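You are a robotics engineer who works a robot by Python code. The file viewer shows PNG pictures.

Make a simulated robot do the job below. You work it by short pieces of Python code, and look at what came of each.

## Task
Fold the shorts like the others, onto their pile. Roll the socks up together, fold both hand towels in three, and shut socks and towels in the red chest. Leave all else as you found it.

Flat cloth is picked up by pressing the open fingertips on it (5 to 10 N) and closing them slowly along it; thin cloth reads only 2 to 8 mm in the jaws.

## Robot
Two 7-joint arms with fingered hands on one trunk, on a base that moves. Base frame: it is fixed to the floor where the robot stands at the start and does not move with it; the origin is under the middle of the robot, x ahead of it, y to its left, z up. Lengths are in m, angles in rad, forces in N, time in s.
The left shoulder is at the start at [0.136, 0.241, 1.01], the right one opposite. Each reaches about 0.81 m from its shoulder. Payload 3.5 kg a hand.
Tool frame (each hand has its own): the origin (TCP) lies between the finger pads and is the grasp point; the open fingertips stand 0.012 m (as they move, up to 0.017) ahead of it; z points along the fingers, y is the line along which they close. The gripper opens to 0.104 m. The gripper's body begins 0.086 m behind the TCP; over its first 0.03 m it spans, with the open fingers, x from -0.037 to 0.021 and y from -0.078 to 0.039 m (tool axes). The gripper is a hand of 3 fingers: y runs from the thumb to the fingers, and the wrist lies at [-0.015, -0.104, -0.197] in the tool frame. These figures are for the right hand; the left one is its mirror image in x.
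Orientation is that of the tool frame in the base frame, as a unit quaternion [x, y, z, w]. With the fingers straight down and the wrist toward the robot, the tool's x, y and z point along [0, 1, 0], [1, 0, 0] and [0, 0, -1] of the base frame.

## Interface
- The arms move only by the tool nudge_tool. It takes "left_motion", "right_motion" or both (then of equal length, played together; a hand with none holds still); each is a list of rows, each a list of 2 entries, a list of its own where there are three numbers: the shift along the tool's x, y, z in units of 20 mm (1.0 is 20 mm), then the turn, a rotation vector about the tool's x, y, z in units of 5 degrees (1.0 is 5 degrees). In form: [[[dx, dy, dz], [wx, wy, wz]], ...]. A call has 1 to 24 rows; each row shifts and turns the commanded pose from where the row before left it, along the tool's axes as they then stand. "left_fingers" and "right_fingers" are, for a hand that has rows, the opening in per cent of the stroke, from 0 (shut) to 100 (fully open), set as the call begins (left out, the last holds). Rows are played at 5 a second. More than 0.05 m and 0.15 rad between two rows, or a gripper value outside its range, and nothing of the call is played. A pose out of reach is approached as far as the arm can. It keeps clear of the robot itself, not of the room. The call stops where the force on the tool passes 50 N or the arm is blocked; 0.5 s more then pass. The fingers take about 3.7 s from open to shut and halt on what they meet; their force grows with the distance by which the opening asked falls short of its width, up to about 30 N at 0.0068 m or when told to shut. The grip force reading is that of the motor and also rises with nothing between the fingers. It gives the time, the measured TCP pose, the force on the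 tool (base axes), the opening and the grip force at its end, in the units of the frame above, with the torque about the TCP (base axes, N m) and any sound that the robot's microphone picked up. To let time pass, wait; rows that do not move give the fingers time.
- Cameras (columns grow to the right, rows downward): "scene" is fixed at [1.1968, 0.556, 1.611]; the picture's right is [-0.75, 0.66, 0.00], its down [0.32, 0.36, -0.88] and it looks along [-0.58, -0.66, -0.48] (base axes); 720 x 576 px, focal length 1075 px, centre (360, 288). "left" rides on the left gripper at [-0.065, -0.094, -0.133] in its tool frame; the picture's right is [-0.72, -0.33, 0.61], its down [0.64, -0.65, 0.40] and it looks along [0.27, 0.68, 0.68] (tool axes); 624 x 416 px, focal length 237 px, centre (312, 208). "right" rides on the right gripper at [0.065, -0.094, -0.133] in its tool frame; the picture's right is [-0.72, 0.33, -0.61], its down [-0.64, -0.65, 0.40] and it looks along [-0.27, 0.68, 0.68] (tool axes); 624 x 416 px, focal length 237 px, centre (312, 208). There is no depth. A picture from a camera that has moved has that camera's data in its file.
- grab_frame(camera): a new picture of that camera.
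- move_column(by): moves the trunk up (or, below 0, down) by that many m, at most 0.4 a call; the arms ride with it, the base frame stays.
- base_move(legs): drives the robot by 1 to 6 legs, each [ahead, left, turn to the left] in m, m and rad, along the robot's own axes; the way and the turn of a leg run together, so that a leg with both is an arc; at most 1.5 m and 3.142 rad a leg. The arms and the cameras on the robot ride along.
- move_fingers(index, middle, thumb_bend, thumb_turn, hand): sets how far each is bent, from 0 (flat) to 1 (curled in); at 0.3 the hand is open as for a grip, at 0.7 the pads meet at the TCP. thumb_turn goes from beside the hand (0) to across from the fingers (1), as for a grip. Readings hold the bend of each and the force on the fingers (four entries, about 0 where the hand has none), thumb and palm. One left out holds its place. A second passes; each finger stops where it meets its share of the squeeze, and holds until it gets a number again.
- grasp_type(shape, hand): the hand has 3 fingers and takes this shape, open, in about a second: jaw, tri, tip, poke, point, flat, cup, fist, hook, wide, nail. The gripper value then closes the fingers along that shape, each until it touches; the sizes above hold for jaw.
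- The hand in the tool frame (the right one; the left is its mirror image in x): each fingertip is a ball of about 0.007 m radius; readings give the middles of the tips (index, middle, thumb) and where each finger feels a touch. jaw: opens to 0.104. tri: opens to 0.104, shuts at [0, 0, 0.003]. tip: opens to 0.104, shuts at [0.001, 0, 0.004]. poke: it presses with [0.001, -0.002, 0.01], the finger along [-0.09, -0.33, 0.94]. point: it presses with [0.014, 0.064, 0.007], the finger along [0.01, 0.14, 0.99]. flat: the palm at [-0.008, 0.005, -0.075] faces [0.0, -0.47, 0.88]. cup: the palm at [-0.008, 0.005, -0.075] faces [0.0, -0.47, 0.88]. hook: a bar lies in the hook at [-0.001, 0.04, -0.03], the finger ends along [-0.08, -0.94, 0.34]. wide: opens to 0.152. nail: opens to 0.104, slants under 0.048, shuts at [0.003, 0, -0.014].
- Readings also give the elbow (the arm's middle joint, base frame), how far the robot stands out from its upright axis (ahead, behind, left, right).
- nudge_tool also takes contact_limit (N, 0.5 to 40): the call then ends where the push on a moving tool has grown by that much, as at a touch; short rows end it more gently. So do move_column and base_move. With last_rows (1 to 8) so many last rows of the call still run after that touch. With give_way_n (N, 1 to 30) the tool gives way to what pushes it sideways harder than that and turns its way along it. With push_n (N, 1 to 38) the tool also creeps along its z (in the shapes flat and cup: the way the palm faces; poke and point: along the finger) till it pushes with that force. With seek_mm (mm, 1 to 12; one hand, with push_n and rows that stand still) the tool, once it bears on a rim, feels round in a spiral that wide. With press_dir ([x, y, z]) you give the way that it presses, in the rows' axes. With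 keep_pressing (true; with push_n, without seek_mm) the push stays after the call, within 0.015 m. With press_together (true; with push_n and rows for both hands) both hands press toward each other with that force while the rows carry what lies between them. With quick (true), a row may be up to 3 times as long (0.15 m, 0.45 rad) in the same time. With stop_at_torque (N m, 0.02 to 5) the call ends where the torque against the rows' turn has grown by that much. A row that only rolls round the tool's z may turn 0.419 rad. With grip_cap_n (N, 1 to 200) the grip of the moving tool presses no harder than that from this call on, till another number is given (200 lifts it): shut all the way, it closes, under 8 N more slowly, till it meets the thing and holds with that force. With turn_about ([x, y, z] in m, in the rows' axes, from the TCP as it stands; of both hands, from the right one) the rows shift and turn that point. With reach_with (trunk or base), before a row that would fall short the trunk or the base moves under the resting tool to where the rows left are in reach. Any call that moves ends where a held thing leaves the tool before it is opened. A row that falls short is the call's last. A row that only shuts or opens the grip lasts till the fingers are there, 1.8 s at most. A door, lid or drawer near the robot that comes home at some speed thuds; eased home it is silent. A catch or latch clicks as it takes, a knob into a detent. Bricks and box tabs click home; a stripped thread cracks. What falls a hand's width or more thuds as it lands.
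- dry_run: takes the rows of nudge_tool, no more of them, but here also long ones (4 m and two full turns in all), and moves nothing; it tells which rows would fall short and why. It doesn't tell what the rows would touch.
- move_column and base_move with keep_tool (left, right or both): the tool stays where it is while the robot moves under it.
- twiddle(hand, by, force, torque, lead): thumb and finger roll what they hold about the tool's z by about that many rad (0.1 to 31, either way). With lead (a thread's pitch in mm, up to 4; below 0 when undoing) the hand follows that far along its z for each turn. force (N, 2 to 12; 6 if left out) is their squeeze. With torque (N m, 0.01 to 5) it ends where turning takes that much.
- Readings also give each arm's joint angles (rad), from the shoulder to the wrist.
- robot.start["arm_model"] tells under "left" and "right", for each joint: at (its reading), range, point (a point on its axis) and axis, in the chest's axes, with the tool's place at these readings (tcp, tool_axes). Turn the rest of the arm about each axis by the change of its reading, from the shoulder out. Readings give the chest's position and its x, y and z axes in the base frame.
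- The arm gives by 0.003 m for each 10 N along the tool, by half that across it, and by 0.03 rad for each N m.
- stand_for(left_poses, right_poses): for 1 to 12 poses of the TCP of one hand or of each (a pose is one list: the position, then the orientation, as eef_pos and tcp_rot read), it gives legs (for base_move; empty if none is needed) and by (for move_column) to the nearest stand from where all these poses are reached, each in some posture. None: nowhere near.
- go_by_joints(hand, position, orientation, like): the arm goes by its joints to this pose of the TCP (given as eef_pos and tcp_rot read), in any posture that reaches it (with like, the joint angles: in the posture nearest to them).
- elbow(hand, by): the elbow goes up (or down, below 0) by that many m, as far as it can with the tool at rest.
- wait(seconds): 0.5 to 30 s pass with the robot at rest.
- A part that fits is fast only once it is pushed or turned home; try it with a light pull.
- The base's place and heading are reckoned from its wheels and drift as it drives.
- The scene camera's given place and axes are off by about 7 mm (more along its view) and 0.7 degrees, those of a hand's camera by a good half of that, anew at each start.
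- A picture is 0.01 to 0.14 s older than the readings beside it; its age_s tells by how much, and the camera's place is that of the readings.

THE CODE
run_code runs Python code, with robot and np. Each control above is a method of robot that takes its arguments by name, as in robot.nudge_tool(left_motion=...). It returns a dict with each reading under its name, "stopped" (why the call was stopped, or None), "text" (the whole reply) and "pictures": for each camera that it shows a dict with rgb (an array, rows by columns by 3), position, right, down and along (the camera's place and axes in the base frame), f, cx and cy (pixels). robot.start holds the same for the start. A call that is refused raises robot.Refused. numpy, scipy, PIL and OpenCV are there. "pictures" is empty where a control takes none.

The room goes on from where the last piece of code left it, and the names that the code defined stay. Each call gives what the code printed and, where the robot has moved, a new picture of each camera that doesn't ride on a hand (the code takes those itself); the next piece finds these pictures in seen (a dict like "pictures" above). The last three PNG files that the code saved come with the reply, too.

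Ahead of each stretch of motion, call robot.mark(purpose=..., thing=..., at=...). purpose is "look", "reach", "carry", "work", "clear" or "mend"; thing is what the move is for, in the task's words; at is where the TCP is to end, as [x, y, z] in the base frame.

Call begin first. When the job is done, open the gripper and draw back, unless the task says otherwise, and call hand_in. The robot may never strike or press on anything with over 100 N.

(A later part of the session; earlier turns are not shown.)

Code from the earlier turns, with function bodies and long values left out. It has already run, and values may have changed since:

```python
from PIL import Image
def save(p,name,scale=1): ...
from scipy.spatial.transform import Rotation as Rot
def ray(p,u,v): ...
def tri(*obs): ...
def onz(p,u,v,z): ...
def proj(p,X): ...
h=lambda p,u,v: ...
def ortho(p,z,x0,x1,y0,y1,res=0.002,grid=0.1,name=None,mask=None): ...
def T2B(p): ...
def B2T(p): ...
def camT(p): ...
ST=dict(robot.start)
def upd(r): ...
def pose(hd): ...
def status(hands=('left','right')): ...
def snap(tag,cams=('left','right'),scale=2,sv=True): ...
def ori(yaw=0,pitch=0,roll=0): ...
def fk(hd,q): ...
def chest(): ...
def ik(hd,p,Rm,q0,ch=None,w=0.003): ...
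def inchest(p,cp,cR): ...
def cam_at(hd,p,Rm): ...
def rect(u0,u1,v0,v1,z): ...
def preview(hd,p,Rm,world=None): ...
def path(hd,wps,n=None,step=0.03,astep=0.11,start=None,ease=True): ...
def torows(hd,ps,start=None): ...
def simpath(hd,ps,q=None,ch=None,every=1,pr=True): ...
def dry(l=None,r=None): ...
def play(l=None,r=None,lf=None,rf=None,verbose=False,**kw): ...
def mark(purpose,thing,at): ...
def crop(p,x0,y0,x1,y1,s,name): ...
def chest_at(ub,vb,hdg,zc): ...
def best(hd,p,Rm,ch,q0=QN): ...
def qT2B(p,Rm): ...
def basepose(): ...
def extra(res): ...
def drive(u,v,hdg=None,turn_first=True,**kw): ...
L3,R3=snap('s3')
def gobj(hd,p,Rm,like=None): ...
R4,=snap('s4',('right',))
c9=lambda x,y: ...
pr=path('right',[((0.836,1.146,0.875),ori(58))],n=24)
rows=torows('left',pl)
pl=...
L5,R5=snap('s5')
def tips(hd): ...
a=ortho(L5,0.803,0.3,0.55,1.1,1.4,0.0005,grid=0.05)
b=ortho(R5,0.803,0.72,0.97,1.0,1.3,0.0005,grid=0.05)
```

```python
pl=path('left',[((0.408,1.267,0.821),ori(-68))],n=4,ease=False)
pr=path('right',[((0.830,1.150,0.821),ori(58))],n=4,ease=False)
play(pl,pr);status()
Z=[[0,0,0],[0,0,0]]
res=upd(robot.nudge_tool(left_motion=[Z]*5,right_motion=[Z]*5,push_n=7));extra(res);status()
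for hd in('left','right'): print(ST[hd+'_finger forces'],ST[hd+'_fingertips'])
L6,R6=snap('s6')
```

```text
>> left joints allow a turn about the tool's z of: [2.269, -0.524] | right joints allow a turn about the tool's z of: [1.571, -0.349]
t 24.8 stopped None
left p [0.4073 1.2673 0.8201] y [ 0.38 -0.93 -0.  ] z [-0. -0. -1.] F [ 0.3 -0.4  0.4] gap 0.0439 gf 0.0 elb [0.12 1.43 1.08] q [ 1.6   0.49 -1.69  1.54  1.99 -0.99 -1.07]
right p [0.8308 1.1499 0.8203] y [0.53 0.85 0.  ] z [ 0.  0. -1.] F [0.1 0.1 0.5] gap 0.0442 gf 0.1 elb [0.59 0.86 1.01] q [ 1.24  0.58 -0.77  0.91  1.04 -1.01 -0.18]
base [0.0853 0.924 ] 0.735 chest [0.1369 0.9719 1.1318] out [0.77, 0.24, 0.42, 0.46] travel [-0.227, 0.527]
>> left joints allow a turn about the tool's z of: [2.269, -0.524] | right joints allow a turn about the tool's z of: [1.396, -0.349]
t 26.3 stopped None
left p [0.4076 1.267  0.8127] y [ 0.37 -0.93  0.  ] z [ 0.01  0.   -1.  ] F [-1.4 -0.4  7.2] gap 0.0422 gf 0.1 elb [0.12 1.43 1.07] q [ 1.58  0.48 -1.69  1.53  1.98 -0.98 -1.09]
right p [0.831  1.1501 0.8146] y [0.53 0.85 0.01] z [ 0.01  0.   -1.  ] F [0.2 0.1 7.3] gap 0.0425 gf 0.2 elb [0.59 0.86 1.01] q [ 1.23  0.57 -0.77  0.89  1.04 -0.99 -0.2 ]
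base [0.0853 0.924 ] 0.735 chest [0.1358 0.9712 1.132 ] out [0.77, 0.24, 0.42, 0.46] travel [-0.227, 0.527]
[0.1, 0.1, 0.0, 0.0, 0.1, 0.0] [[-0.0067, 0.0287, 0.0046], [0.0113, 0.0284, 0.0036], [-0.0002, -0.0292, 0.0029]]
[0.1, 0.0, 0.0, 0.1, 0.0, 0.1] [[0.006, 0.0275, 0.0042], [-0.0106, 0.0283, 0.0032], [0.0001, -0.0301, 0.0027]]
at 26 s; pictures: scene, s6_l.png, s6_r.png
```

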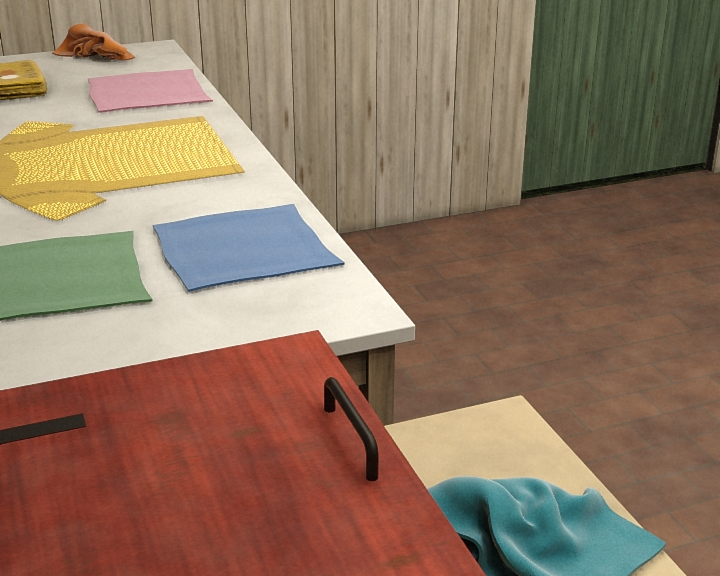

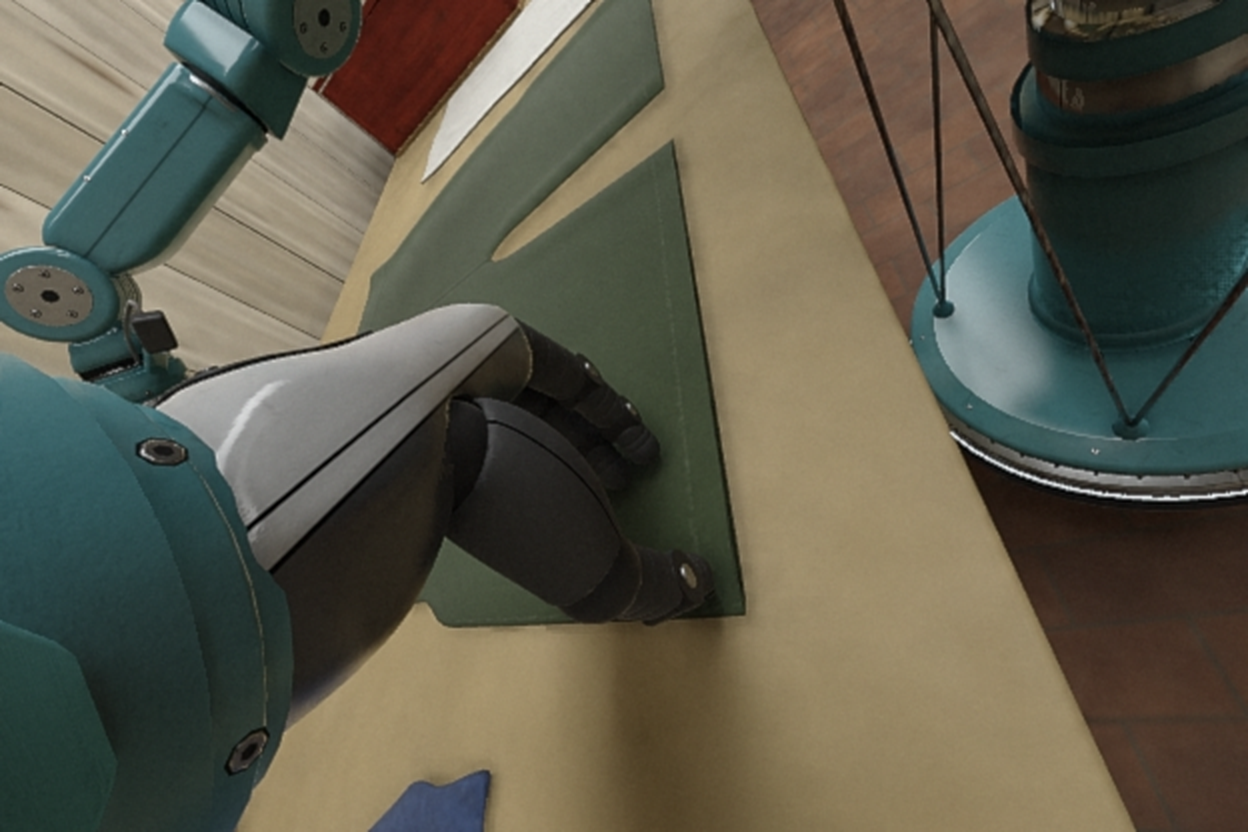

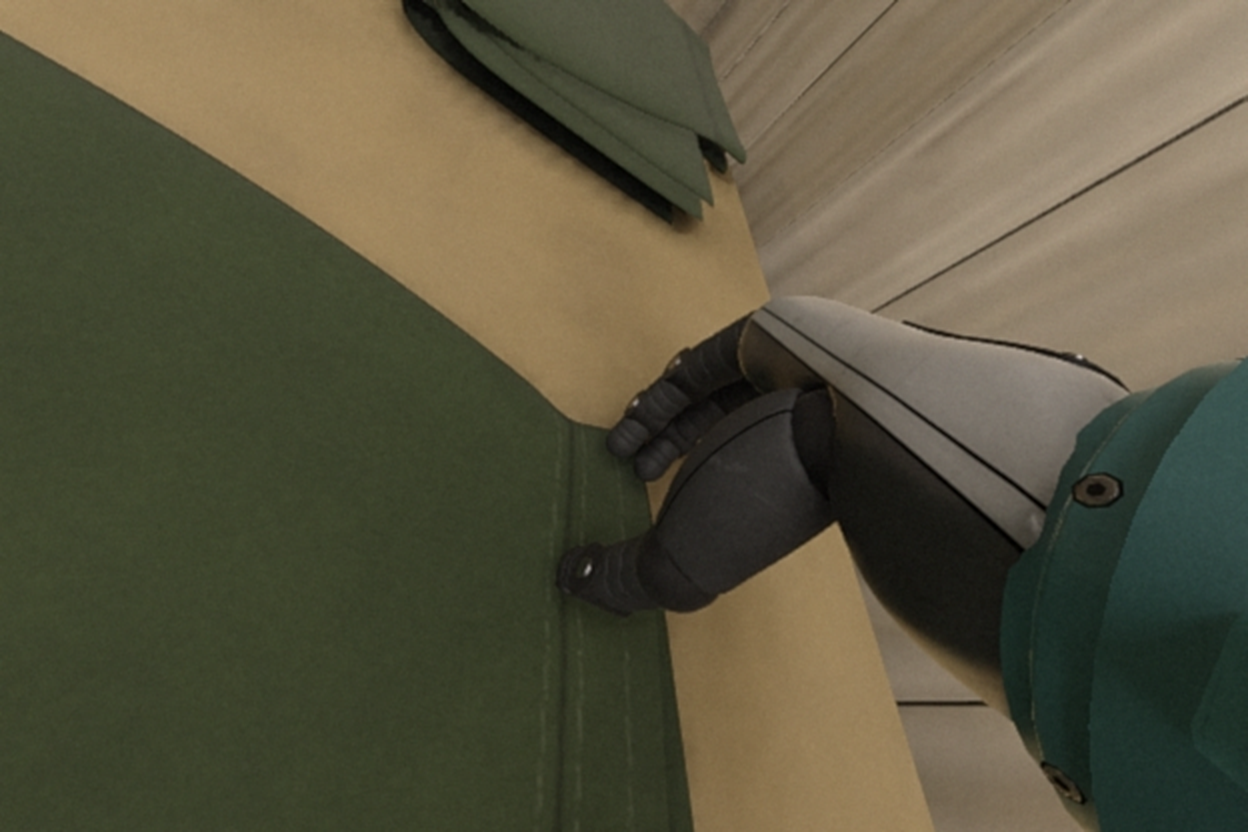

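```python
mark('work','shorts',pose('left')[0])
lm=[[[0,0.125,0],[0,0,0]]]*7+[Z]*3
rm=[[[0,-0.125,0],[0,0,0]]]*7+[Z]*3
res=upd(robot.nudge_tool(left_motion=lm,right_motion=rm,left_fingers=0,right_fingers=0,push_n=7));extra(res);status()
for hd in('left','right'): print(ST[hd+'_finger forces'],ST[hd+'_fingertips'])
L7,R7=snap('s7')
```

```text
>> left joints allow a turn about the tool's z of: [2.269, -0.524] | right joints allow a turn about the tool's z of: [1.571, -0.524]
t 28.8 stopped None
left p [0.4148 1.2505 0.8134] y [ 0.37 -0.93  0.  ] z [ 0.01  0.   -1.  ] F [ 0.7 -2.2  7.2] gap 0.0 gf 30.2 elb [0.13 1.43 1.07] q [ 1.58  0.45 -1.69  1.53  1.96 -0.96 -1.04]
right p [0.821  1.1362 0.8155] y [0.53 0.85 0.01] z [ 0.01  0.01 -1.  ] F [-0.9  0.7  7. ] gap 0.0 gf 29.6 elb [0.59 0.83 1.  ] q [ 1.17  0.64 -0.76  1.03  1.03 -1.01 -0.13]
base [0.0853 0.924 ] 0.735 chest [0.1359 0.9713 1.1319] out [0.74, 0.24, 0.41, 0.48] travel [-0.227, 0.527]
[0.0, 0.0, 0.0, 0.1, 0.0, 0.0] [[-0.0052, 0.0049, 0.0056], [0.0114, 0.005, 0.0041], [0.0008, -0.0101, 0.0037]]
[0.0, 0.0, 0.0, 0.0, 0.0, 0.1] [[0.0062, 0.0041, 0.0039], [-0.0109, 0.0052, 0.0048], [-0.0014, -0.0121, 0.004]]
at 29 s; pictures: scene, s7_l.png, s7_r.png
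```

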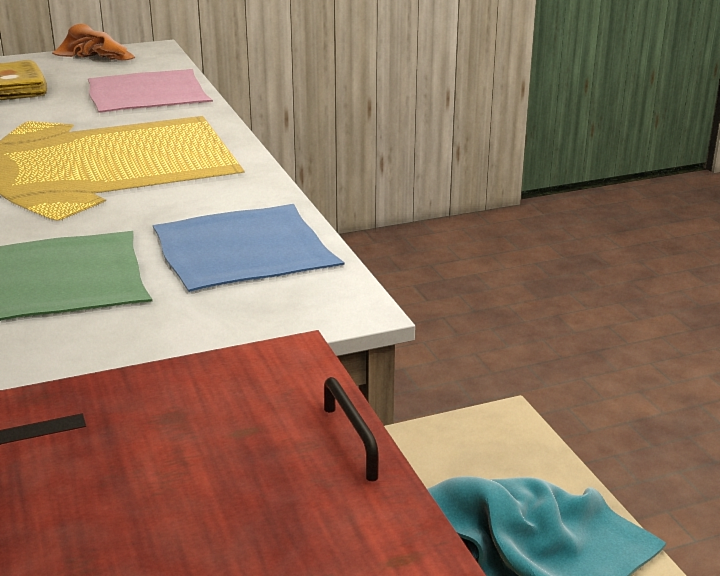

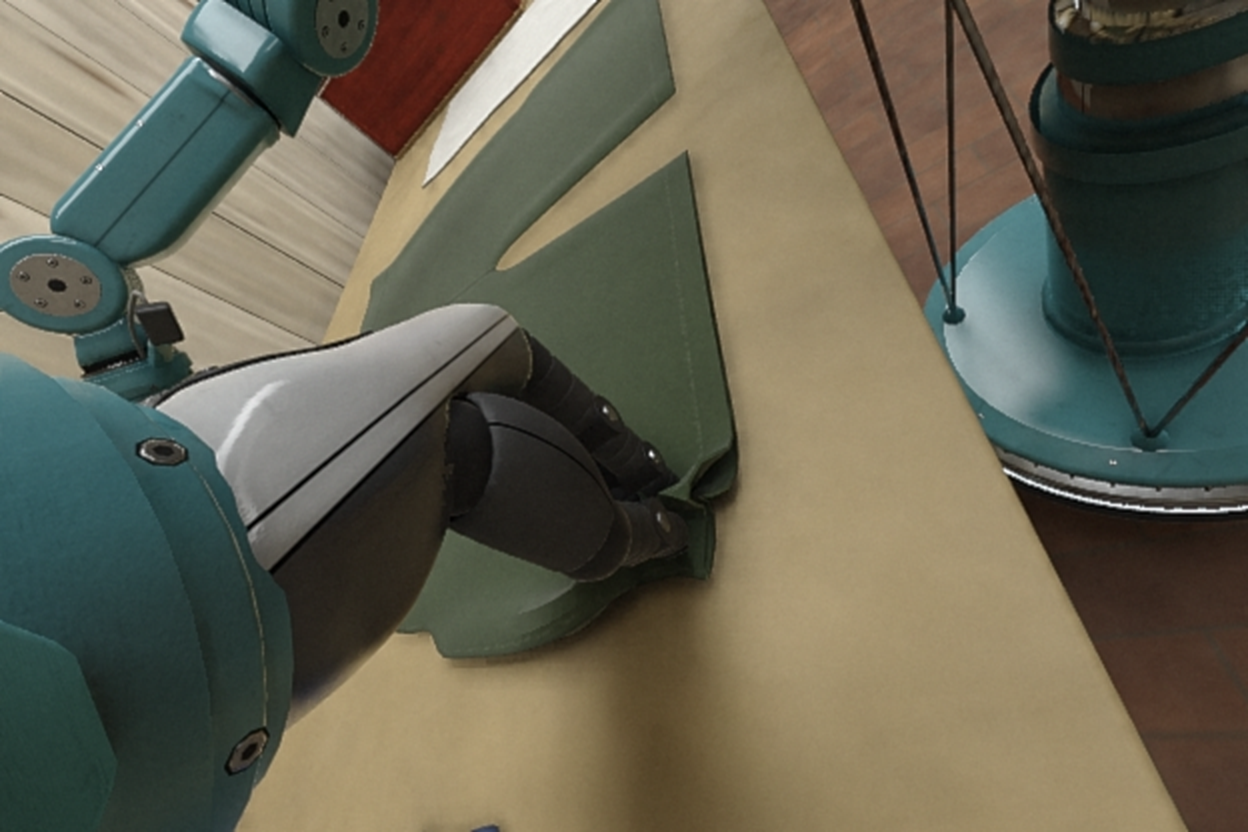

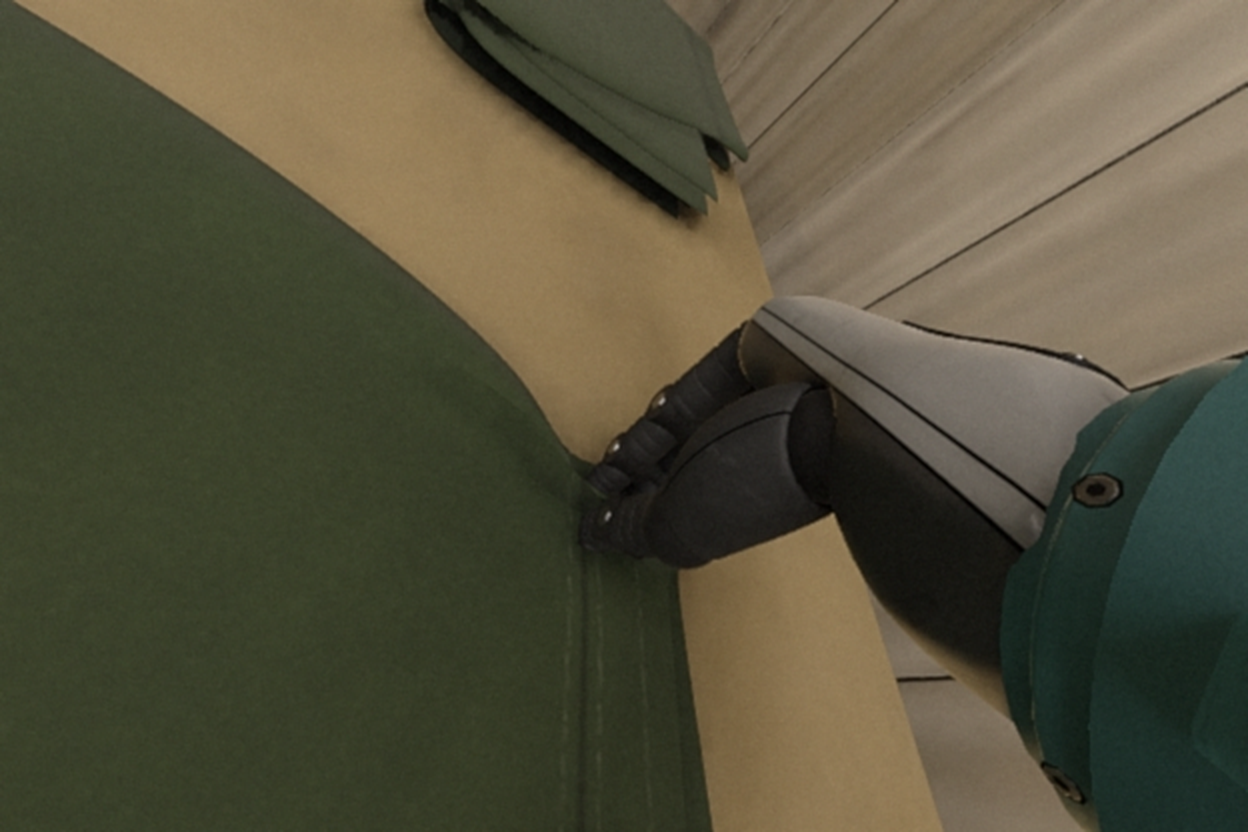

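```python
pL,RL=pose('left');pR,RR_=pose('right')
for tr in (0.20,0.25,0.30):
    a=path('left',[((0.415,1.19,0.95),ori(-70)),((0.415,0.82+tr,0.95),ori(-75)),((0.412,0.715+tr,0.825),ori(-80,-15))],n=24)
    b=path('right',[((0.822,1.10,0.90),ori(60)),((0.822,0.89+tr,0.90),ori(62)),((0.825,0.835+tr,0.825),ori(65,10))],n=24)
    print(tr);print(simpath('left',a,pr=False),simpath('right',b,pr=False));dry(a,b)
```

```text
0.2
(array([ 1.3286, -0.3714, -1.5709,  1.5164,  1.2502, -1.2736, -0.275 ]), np.float64(0.016209850999059514), np.float64(1.0134959285842349)) (array([ 0.8651,  0.961 , -0.5604,  1.3056,  1.3759, -0.8614, -0.4271]), np.float64(6.855114103925024e-06), np.float64(0.99805391181726))
left hand would fall short: row 23, 24 (row 23: joint 2 at its end (1 is at the shoulder); short by 0.012 m and 0.017 rad; no clear posture reaches the last pose from here; it does with the base -0.071 m ahead and -0.071 to the left; it does with the tool turned by [-0.209, -0.14, -0.052] rad about the base axes; with reach_with the robot looks for a place from which the rows are in reach)
left fingertips at the last pose, as now bent (base frame): [[0.689, 0.722, 0.815], [0.706, 0.719, 0.816], [0.698, 0.735, 0.82]]
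right fingertips at the last pose, as now bent (base frame): [[1.124, 0.704, 0.817], [1.136, 0.693, 0.816], [1.117, 0.688, 0.814]]
0.25
(array([ 1.8021, -0.3714, -1.8825,  1.514 ,  1.751 , -0.8804, -0.3219]), np.float64(1.1745312493409084e-05), np.float64(1.0749378132261418)) (array([ 0.9756,  0.8343, -0.6191,  1.2224,  1.2687, -0.8785, -0.3727]), np.float64(9.51014055901641e-06), np.float64(0.9918873576320499))
every row is in reach
left fingertips at the last pose, as now bent (base frame): [[0.706, 0.769, 0.815], [0.722, 0.766, 0.816], [0.715, 0.782, 0.82]]
right fingertips at the last pose, as now bent (base frame): [[1.141, 0.751, 0.817], [1.153, 0.741, 0.816], [1.134, 0.736, 0.814]]
0.3
(array([ 1.8035, -0.2302, -1.8853,  1.5871,  1.7593, -0.8878, -0.4014]), np.float64(5.462251347412174e-06), np.float64(1.0747569403647135)) (array([ 1.0791,  0.6997, -0.6689,  1.0977,  1.1888, -0.8793, -0.3514]), np.float64(1.6105961880834835e-05), np.float64(0.9920137953856273))
every row is in reach
left fingertips at the last pose, as now bent (base frame): [[0.722, 0.816, 0.816], [0.739, 0.813, 0.816], [0.731, 0.829, 0.82]]
right fingertips at the last pose, as now bent (base frame): [[1.157, 0.798, 0.816], [1.17, 0.788, 0.815], [1.151, 0.783, 0.814]]
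at 29 s; pictures: scene
```

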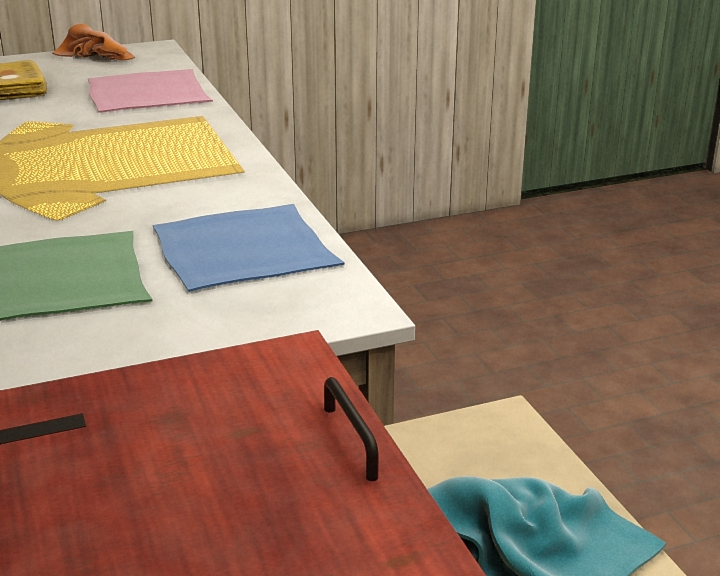

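```python
mark('work','shorts',(0.412,1.17,0.945))
a=path('left',[((0.414,1.235,0.86),ori(-70)),((0.410,1.17,0.945),ori(-75))],n=10)
b=path('right',[((0.822,1.131,0.84),ori(60)),((0.826,1.112,0.885),ori(64))],n=10)
play(a,b);status()
L8,R8=snap('s8')
```

```text
>> left joints allow a turn about the tool's z of: [2.443, -3.665] | right joints allow a turn about the tool's z of: [1.92, -0.524]
t 31.5 stopped None
left p [0.4101 1.1707 0.942 ] y [ 0.26 -0.96 -0.  ] z [-0.  0. -1.] F [ 0.8 -0.1 -0.3] gap 0.0 gf 29.9 elb [0.16 1.42 1.14] q [ 1.81  0.35 -1.59  1.71  2.06 -1.08 -0.79]
right p [0.8268 1.1106 0.8804] y [ 0.44  0.9  -0.01] z [-0.01 -0.   -1.  ] F [-1.2  0.2 -0.7] gap 0.0 gf 30.3 elb [0.6  0.82 1.03] q [ 1.26  0.71 -0.71  1.07  1.16 -1.18 -0.28]
base [0.0853 0.924 ] 0.735 chest [0.1364 0.9715 1.1332] out [0.72, 0.24, 0.37, 0.5] travel [-0.227, 0.527]
at 32 s; pictures: scene, s8_l.png, s8_r.png
```

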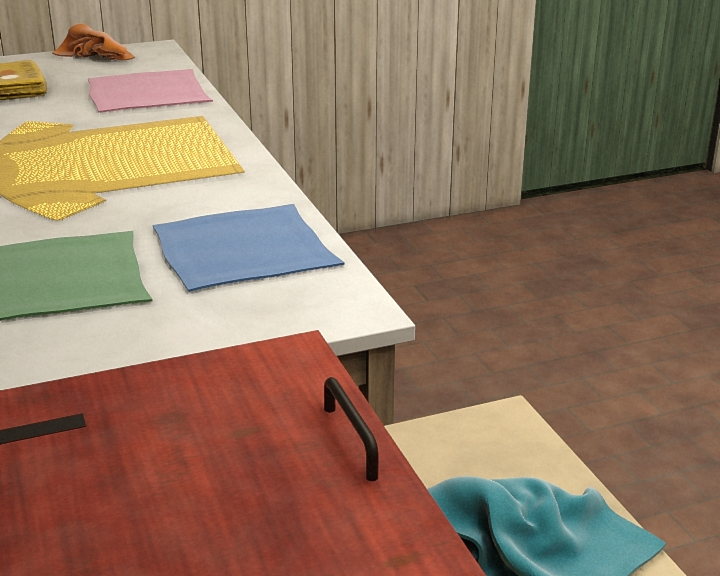

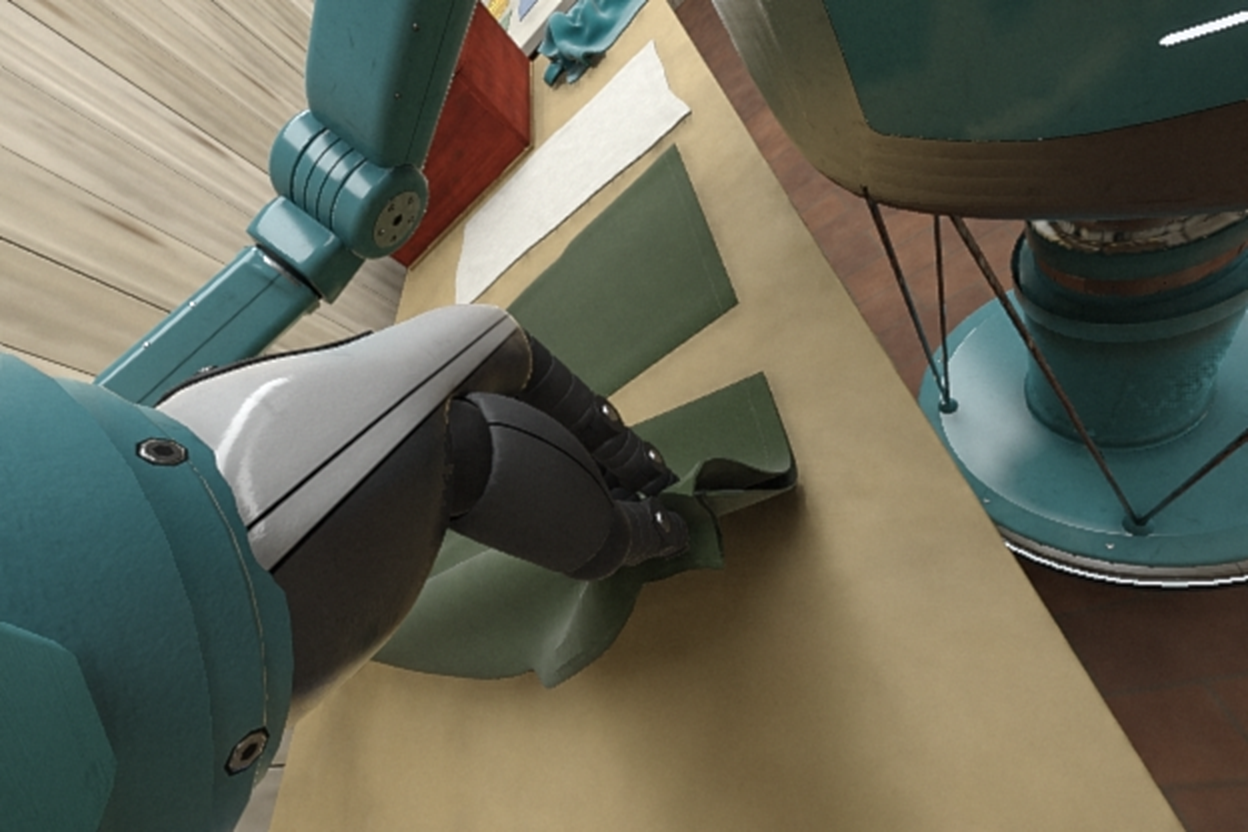

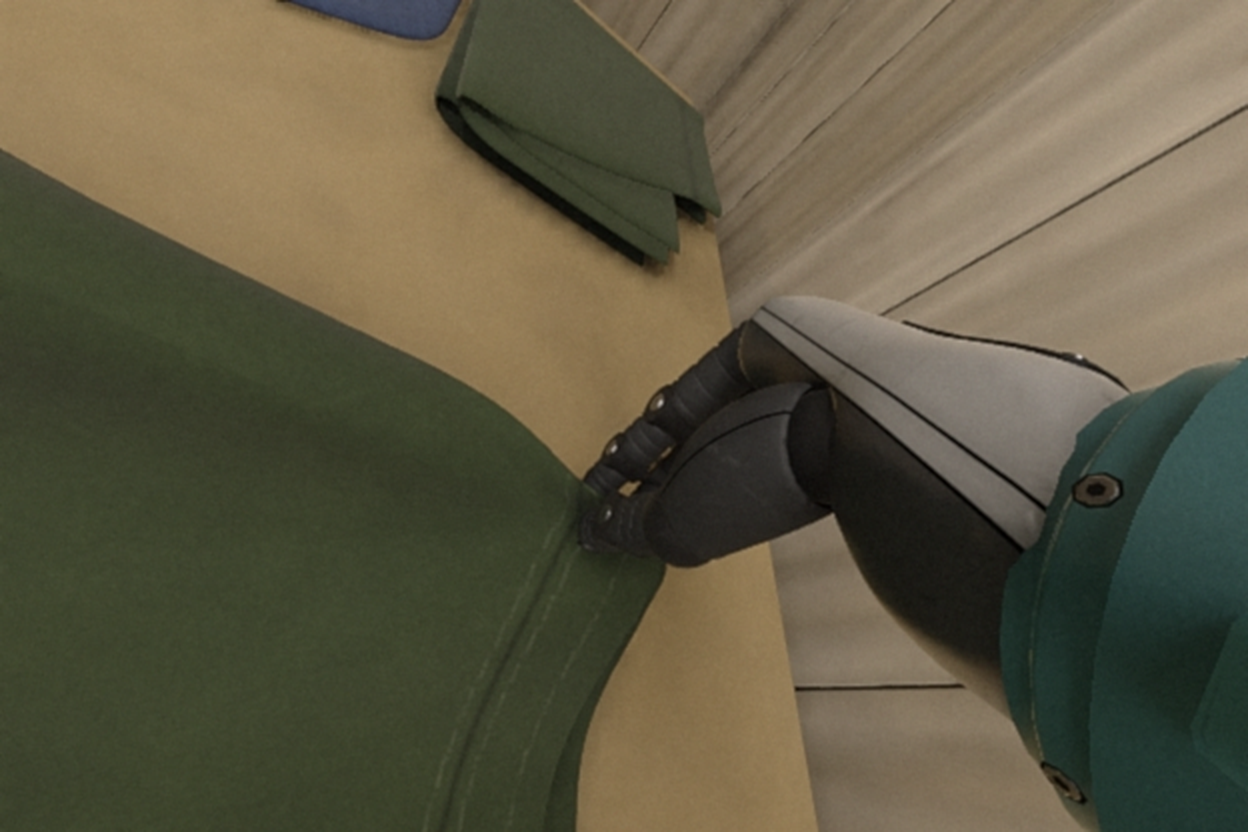

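```python
mark('work','shorts',(0.41,0.92,0.942))
u0,v0,h0=basepose()
drive(u0,v0-0.252);status()
L9,R9=snap('s9')
```

```text
legs [[-0.16900376540314863, -0.18692706406392173, 0.0]]
t 34.0 stopped None
left p [0.4113 0.9252 0.9417] y [ 0.26 -0.96  0.  ] z [-0. -0. -1.] F [ 1.2 -1.  -0.5] gap 0.0 gf 29.7 elb [0.16 1.17 1.14] q [ 1.81  0.35 -1.59  1.71  2.06 -1.08 -0.79]
right p [0.8274 0.8665 0.8798] y [ 0.43  0.9  -0.01] z [-0.01 -0.   -1.  ] F [-1.   0.3 -0.3] gap 0.0 gf 30.2 elb [0.6  0.57 1.03] q [ 1.26  0.71 -0.71  1.07  1.16 -1.18 -0.28]
base [0.0821 0.6797] 0.734 chest [0.1376 0.7252 1.1333] out [0.72, 0.24, 0.37, 0.5] travel [-0.227, 0.527]
at 34 s; pictures: scene, s9_l.png, s9_r.png
```

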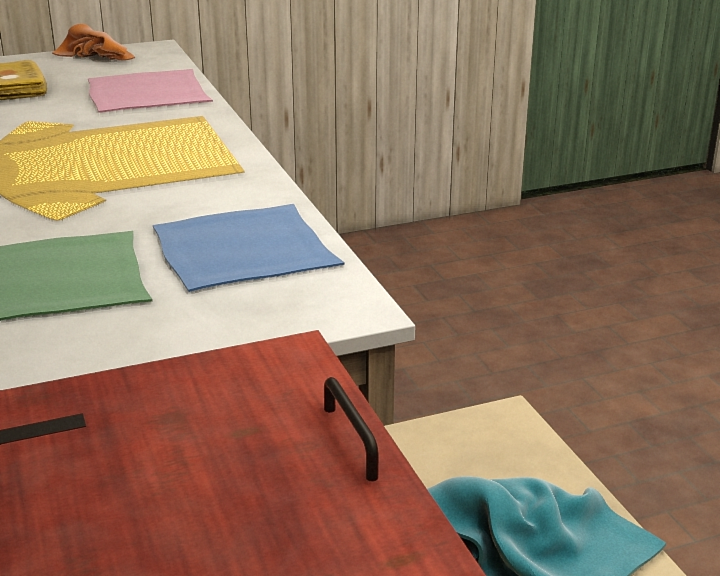

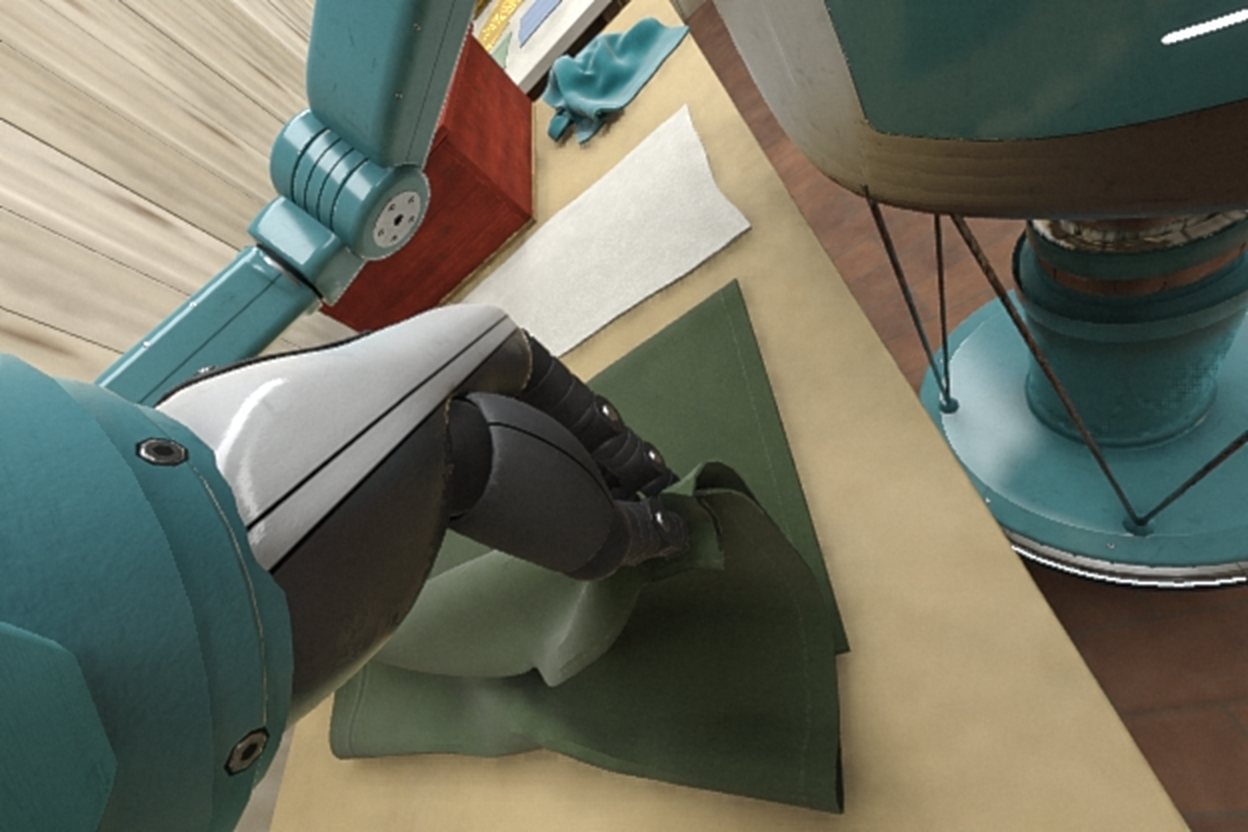

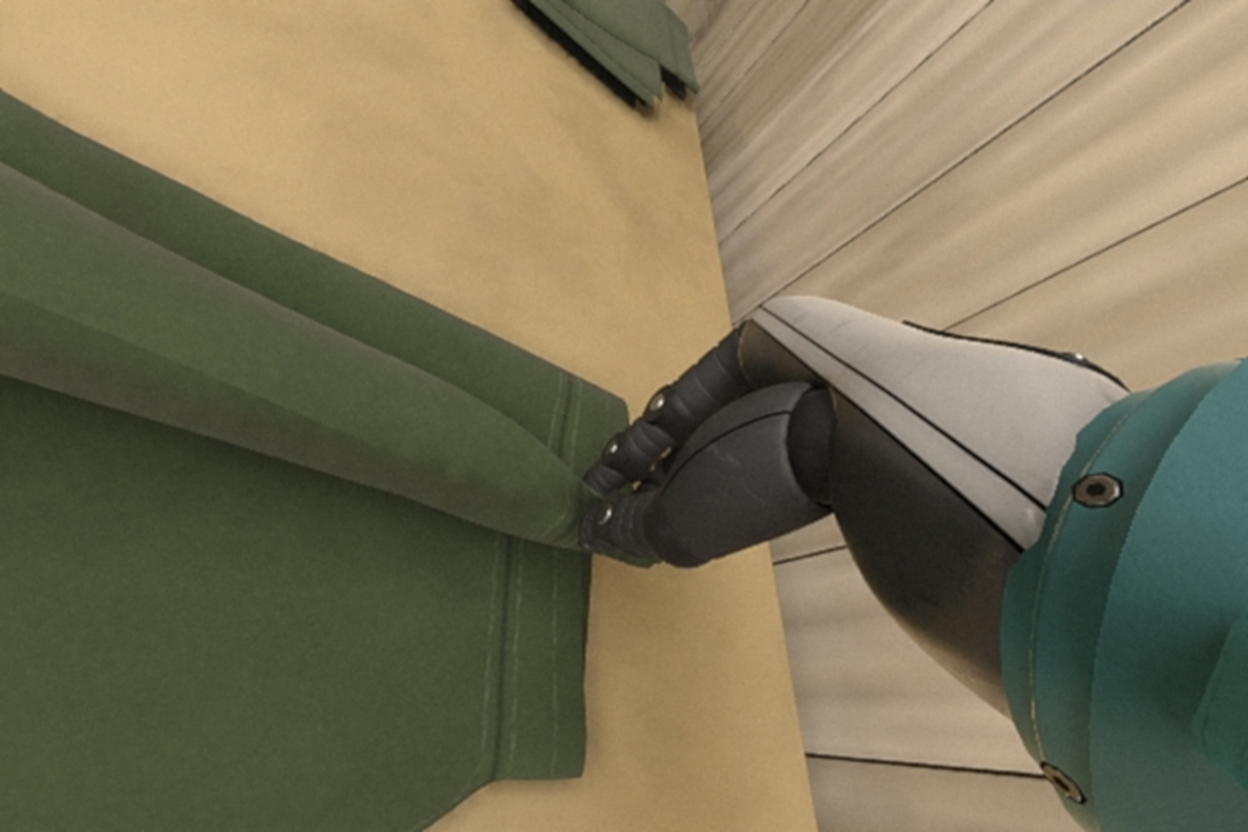

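```python
a=ortho(L9,0.803,0.28,1.0,0.55,1.2,0.001,grid=0.05);b=ortho(R9,0.803,0.28,1.0,0.55,1.2,0.001,grid=0.05)
Image.fromarray(np.hstack([a,b])).save('o.png')
for nm,c,px in [('hemR',L9,(737,279)),('inR',L9,(849,651)),('inL',L9,(843,812)),('waistR',R9,(583,777)),('foldW',R9,(627,402))]:
    print(nm,onz(c,px[0]/2,px[1]/2,0.804))
```

```text
hemR [0.3717 0.6982 0.804 ]
inR [0.3904 0.9692 0.804 ]
inL [0.4171 1.0285 0.804 ]
waistR [0.8668 0.778  0.804 ]
foldW [0.8952 0.9745 0.804 ]
at 34 s; pictures: o.png
```

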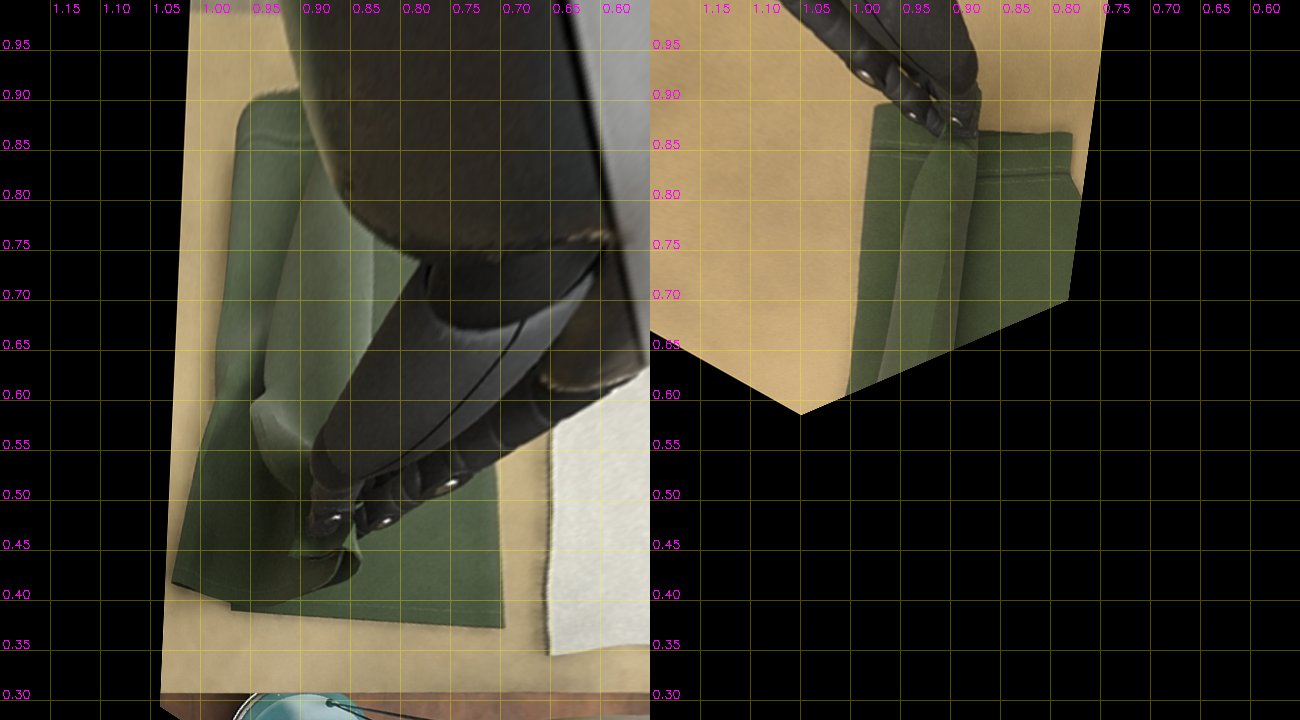

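```python
def equiv(ps,newbase):
    """poses that, from the present base, are the same to the robot as ps from newbase"""
    u0,v0,h0=basepose();u1,v1,h1=newbase
    Q=Rot.from_euler('z',h0-h1,degrees=True).as_matrix()
    return [(Q@(np.asarray(p)-[u1,v1,0])+[u0,v0,0],Q@Rm) for p,Rm in ps]
u0,v0,h0=basepose()
wl=[((0.414,0.86,0.915),ori(-78,-15)),((0.414,0.745,0.835),ori(-85,-50))]
wr=[((0.828,0.852,0.862),ori(66,28)),((0.83,0.833,0.845),ori(68,36))]
for hh in (42,25,18):
    print('heading',hh)
    a=path('left',[wl[0]]+equiv(wl,(u0,v0,hh)),n=24);b=path('right',[wr[0]]+equiv(wr,(u0,v0,hh)),n=24)
    print(simpath('left',a,pr=False),simpath('right',b,pr=False));dry(a,b)
```

```text
heading 42
(array([ 1.3479, -0.3714, -1.5708,  1.5734,  1.0867, -1.7271, -0.3289]), np.float64(0.057214641611161), np.float64(1.0197542155966826)) (array([ 0.6206,  0.8023, -0.238 ,  1.2875,  1.749 , -0.6049, -0.9836]), np.float64(2.2797364772056045e-05), np.float64(0.9456621129821305))
left hand would fall short: row 20, 21, 22, 23, 24 (row 20: joint 2 at its end (1 is at the shoulder); short by 0.014 m and 0.035 rad; no clear posture reaches the last pose from here; it does with the base -0.071 m ahead and -0.071 to the left; it does with the tool turned by [-0.419, -0.14, -0.279] rad about the base axes; with reach_with the robot looks for a place from which the rows are in reach)
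left fingertips at the last pose, as now bent (base frame): [[0.634, 0.566, 0.829], [0.65, 0.56, 0.828], [0.643, 0.572, 0.84]]
right fingertips at the last pose, as now bent (base frame): [[1.06, 0.516, 0.844], [1.076, 0.504, 0.844], [1.057, 0.501, 0.834]]
heading 25
(array([ 1.7137, -0.3714, -1.8248,  1.4737,  1.5294, -1.5583, -0.0668]), np.float64(8.933064605473846e-05), np.float64(1.108268399570501)) (array([ 1.0516,  0.3446, -0.4503,  0.8419,  1.6424, -0.7319, -1.1805]), np.float64(2.8369120354740574e-05), np.float64(0.9603898162870095))
every row is in reach
left fingertips at the last pose, as now bent (base frame): [[0.634, 0.664, 0.829], [0.651, 0.663, 0.829], [0.64, 0.673, 0.84]]
right fingertips at the last pose, as now bent (base frame): [[1.055, 0.741, 0.844], [1.074, 0.734, 0.844], [1.057, 0.726, 0.835]]
heading 18
(array([ 1.9384, -0.3056, -1.9986,  1.6062,  1.7462, -1.3181,  0.0307]), np.float64(1.2220724744725239e-05), np.float64(1.1430096143908208)) (array([ 1.2644,  0.0878, -0.4098,  0.395 ,  1.6928, -0.7919, -1.472 ]), np.float64(6.740540867482666e-05), np.float64(0.9646055048545976))
every row is in reach
left fingertips at the last pose, as now bent (base frame): [[0.625, 0.704, 0.829], [0.642, 0.705, 0.829], [0.63, 0.713, 0.84]]
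right fingertips at the last pose, as now bent (base frame): [[1.034, 0.831, 0.844], [1.054, 0.826, 0.844], [1.038, 0.816, 0.835]]
at 34 s; pictures: scene
```

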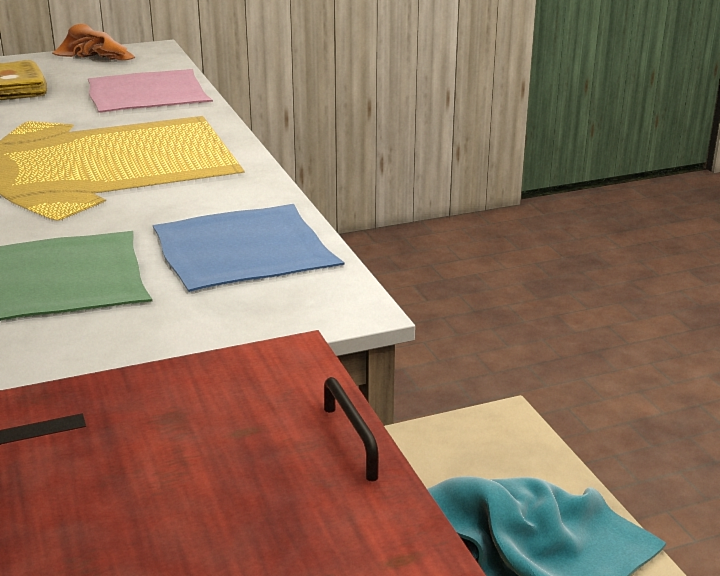

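```python
mark('work','shorts',wl[1][0])
a=path('left',[wl[0]],n=7);b=path('right',[wr[0]],n=7)
play(a,b);status()
res=drive(u0,v0,24,keep_tool='both');status()
a=path('left',[wl[1]],n=10);b=path('right',[wr[1]],n=10)
dry(a,b)
if not res['stopped']:
    play(a,b);status()
L10,R10=snap('s10')
a=ortho(L10,0.805,0.28,1.0,0.55,1.2,0.001,grid=0.05);b=ortho(R10,0.805,0.28,1.0,0.55,1.2,0.001,grid=0.05)
Image.fromarray(np.hstack([a,b])).save('o.png')
```

```text
>> left joints allow a turn about the tool's z of: [1.222, -2.443] | right joints allow a turn about the tool's z of: [0.0, -1.047]
t 36.0 stopped None
left p [0.4138 0.8595 0.9148] y [ 0.2  -0.94 -0.26] z [-0.05  0.25 -0.97] F [-0.5 -0.8 -0.4] gap 0.0 gf 29.9 elb [0.22 1.11 1.17] q [ 1.92  0.05 -1.72  1.7   1.9  -1.07 -0.54]
right p [0.8276 0.8521 0.8618] y [0.36 0.8  0.47] z [ 0.19  0.43 -0.88] F [-0.7 -0.4 -1.1] gap 0.0 gf 30.2 elb [0.56 0.49 0.97] q [ 0.77  0.87 -0.43  1.35  1.46 -0.62 -0.56]
base [0.0822 0.6793] 0.736 chest [0.1374 0.7245 1.1338] out [0.7, 0.24, 0.3, 0.54] travel [-0.227, 0.527]
legs [[0.0, 0.0, -0.3172055129122496]]
t 39.1 stopped None
left p [0.4135 0.8606 0.9148] y [ 0.2  -0.95 -0.26] z [-0.05  0.25 -0.97] F [-0.1 -0.4  0. ] gap 0.0 gf 30.0 elb [0.28 1.15 1.18] q [ 1.98  0.46 -1.8   2.05  1.79 -1.   -0.27]
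right p [0.8273 0.854  0.8618] y [0.36 0.81 0.47] z [ 0.19  0.43 -0.88] F [-1.1 -1.1 -1. ] gap 0.0 gf 30.5 elb [0.53 0.53 0.98] q [ 1.17  0.32 -0.6   0.86  1.41 -0.73 -0.84]
base [0.0834 0.6782] 0.427 chest [0.1495 0.7066 1.1334] out [0.78, 0.24, 0.41, 0.39] travel [-0.227, 0.527]
every row is in reach
left fingertips at the last pose, as now bent (base frame): [[0.634, 0.565, 0.829], [0.651, 0.56, 0.829], [0.643, 0.572, 0.84]]
right fingertips at the last pose, as now bent (base frame): [[1.06, 0.515, 0.844], [1.076, 0.505, 0.844], [1.058, 0.501, 0.835]]
>> left joints allow a turn about the tool's z of: [0.349, -0.524] | right joints allow a turn about the tool's z of: [0.175, -0.175]
t 41.5 stopped None
left p [0.4135 0.7445 0.8357] y [ 0.06 -0.64 -0.76] z [-0.07  0.76 -0.64] F [-0.8 -0.3 -0.8] gap 0.0 gf 29.6 elb [0.37 0.93 1.12] q [ 1.75 -0.36 -1.84  1.5   1.56 -1.52 -0.04]
right p [0.8296 0.8322 0.8446] y [0.31 0.75 0.59] z [ 0.22  0.54 -0.81] F [-1.7 -1.1 -1.5] gap 0.0 gf 30.1 elb [0.52 0.52 0.96] q [ 1.06  0.32 -0.44  0.82  1.62 -0.74 -1.18]
base [0.0834 0.6782] 0.427 chest [0.1493 0.7065 1.1332] out [0.77, 0.24, 0.31, 0.39] travel [-0.227, 0.527]
at 42 s; pictures: scene, s10_l.png, s10_r.png, o.png
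```

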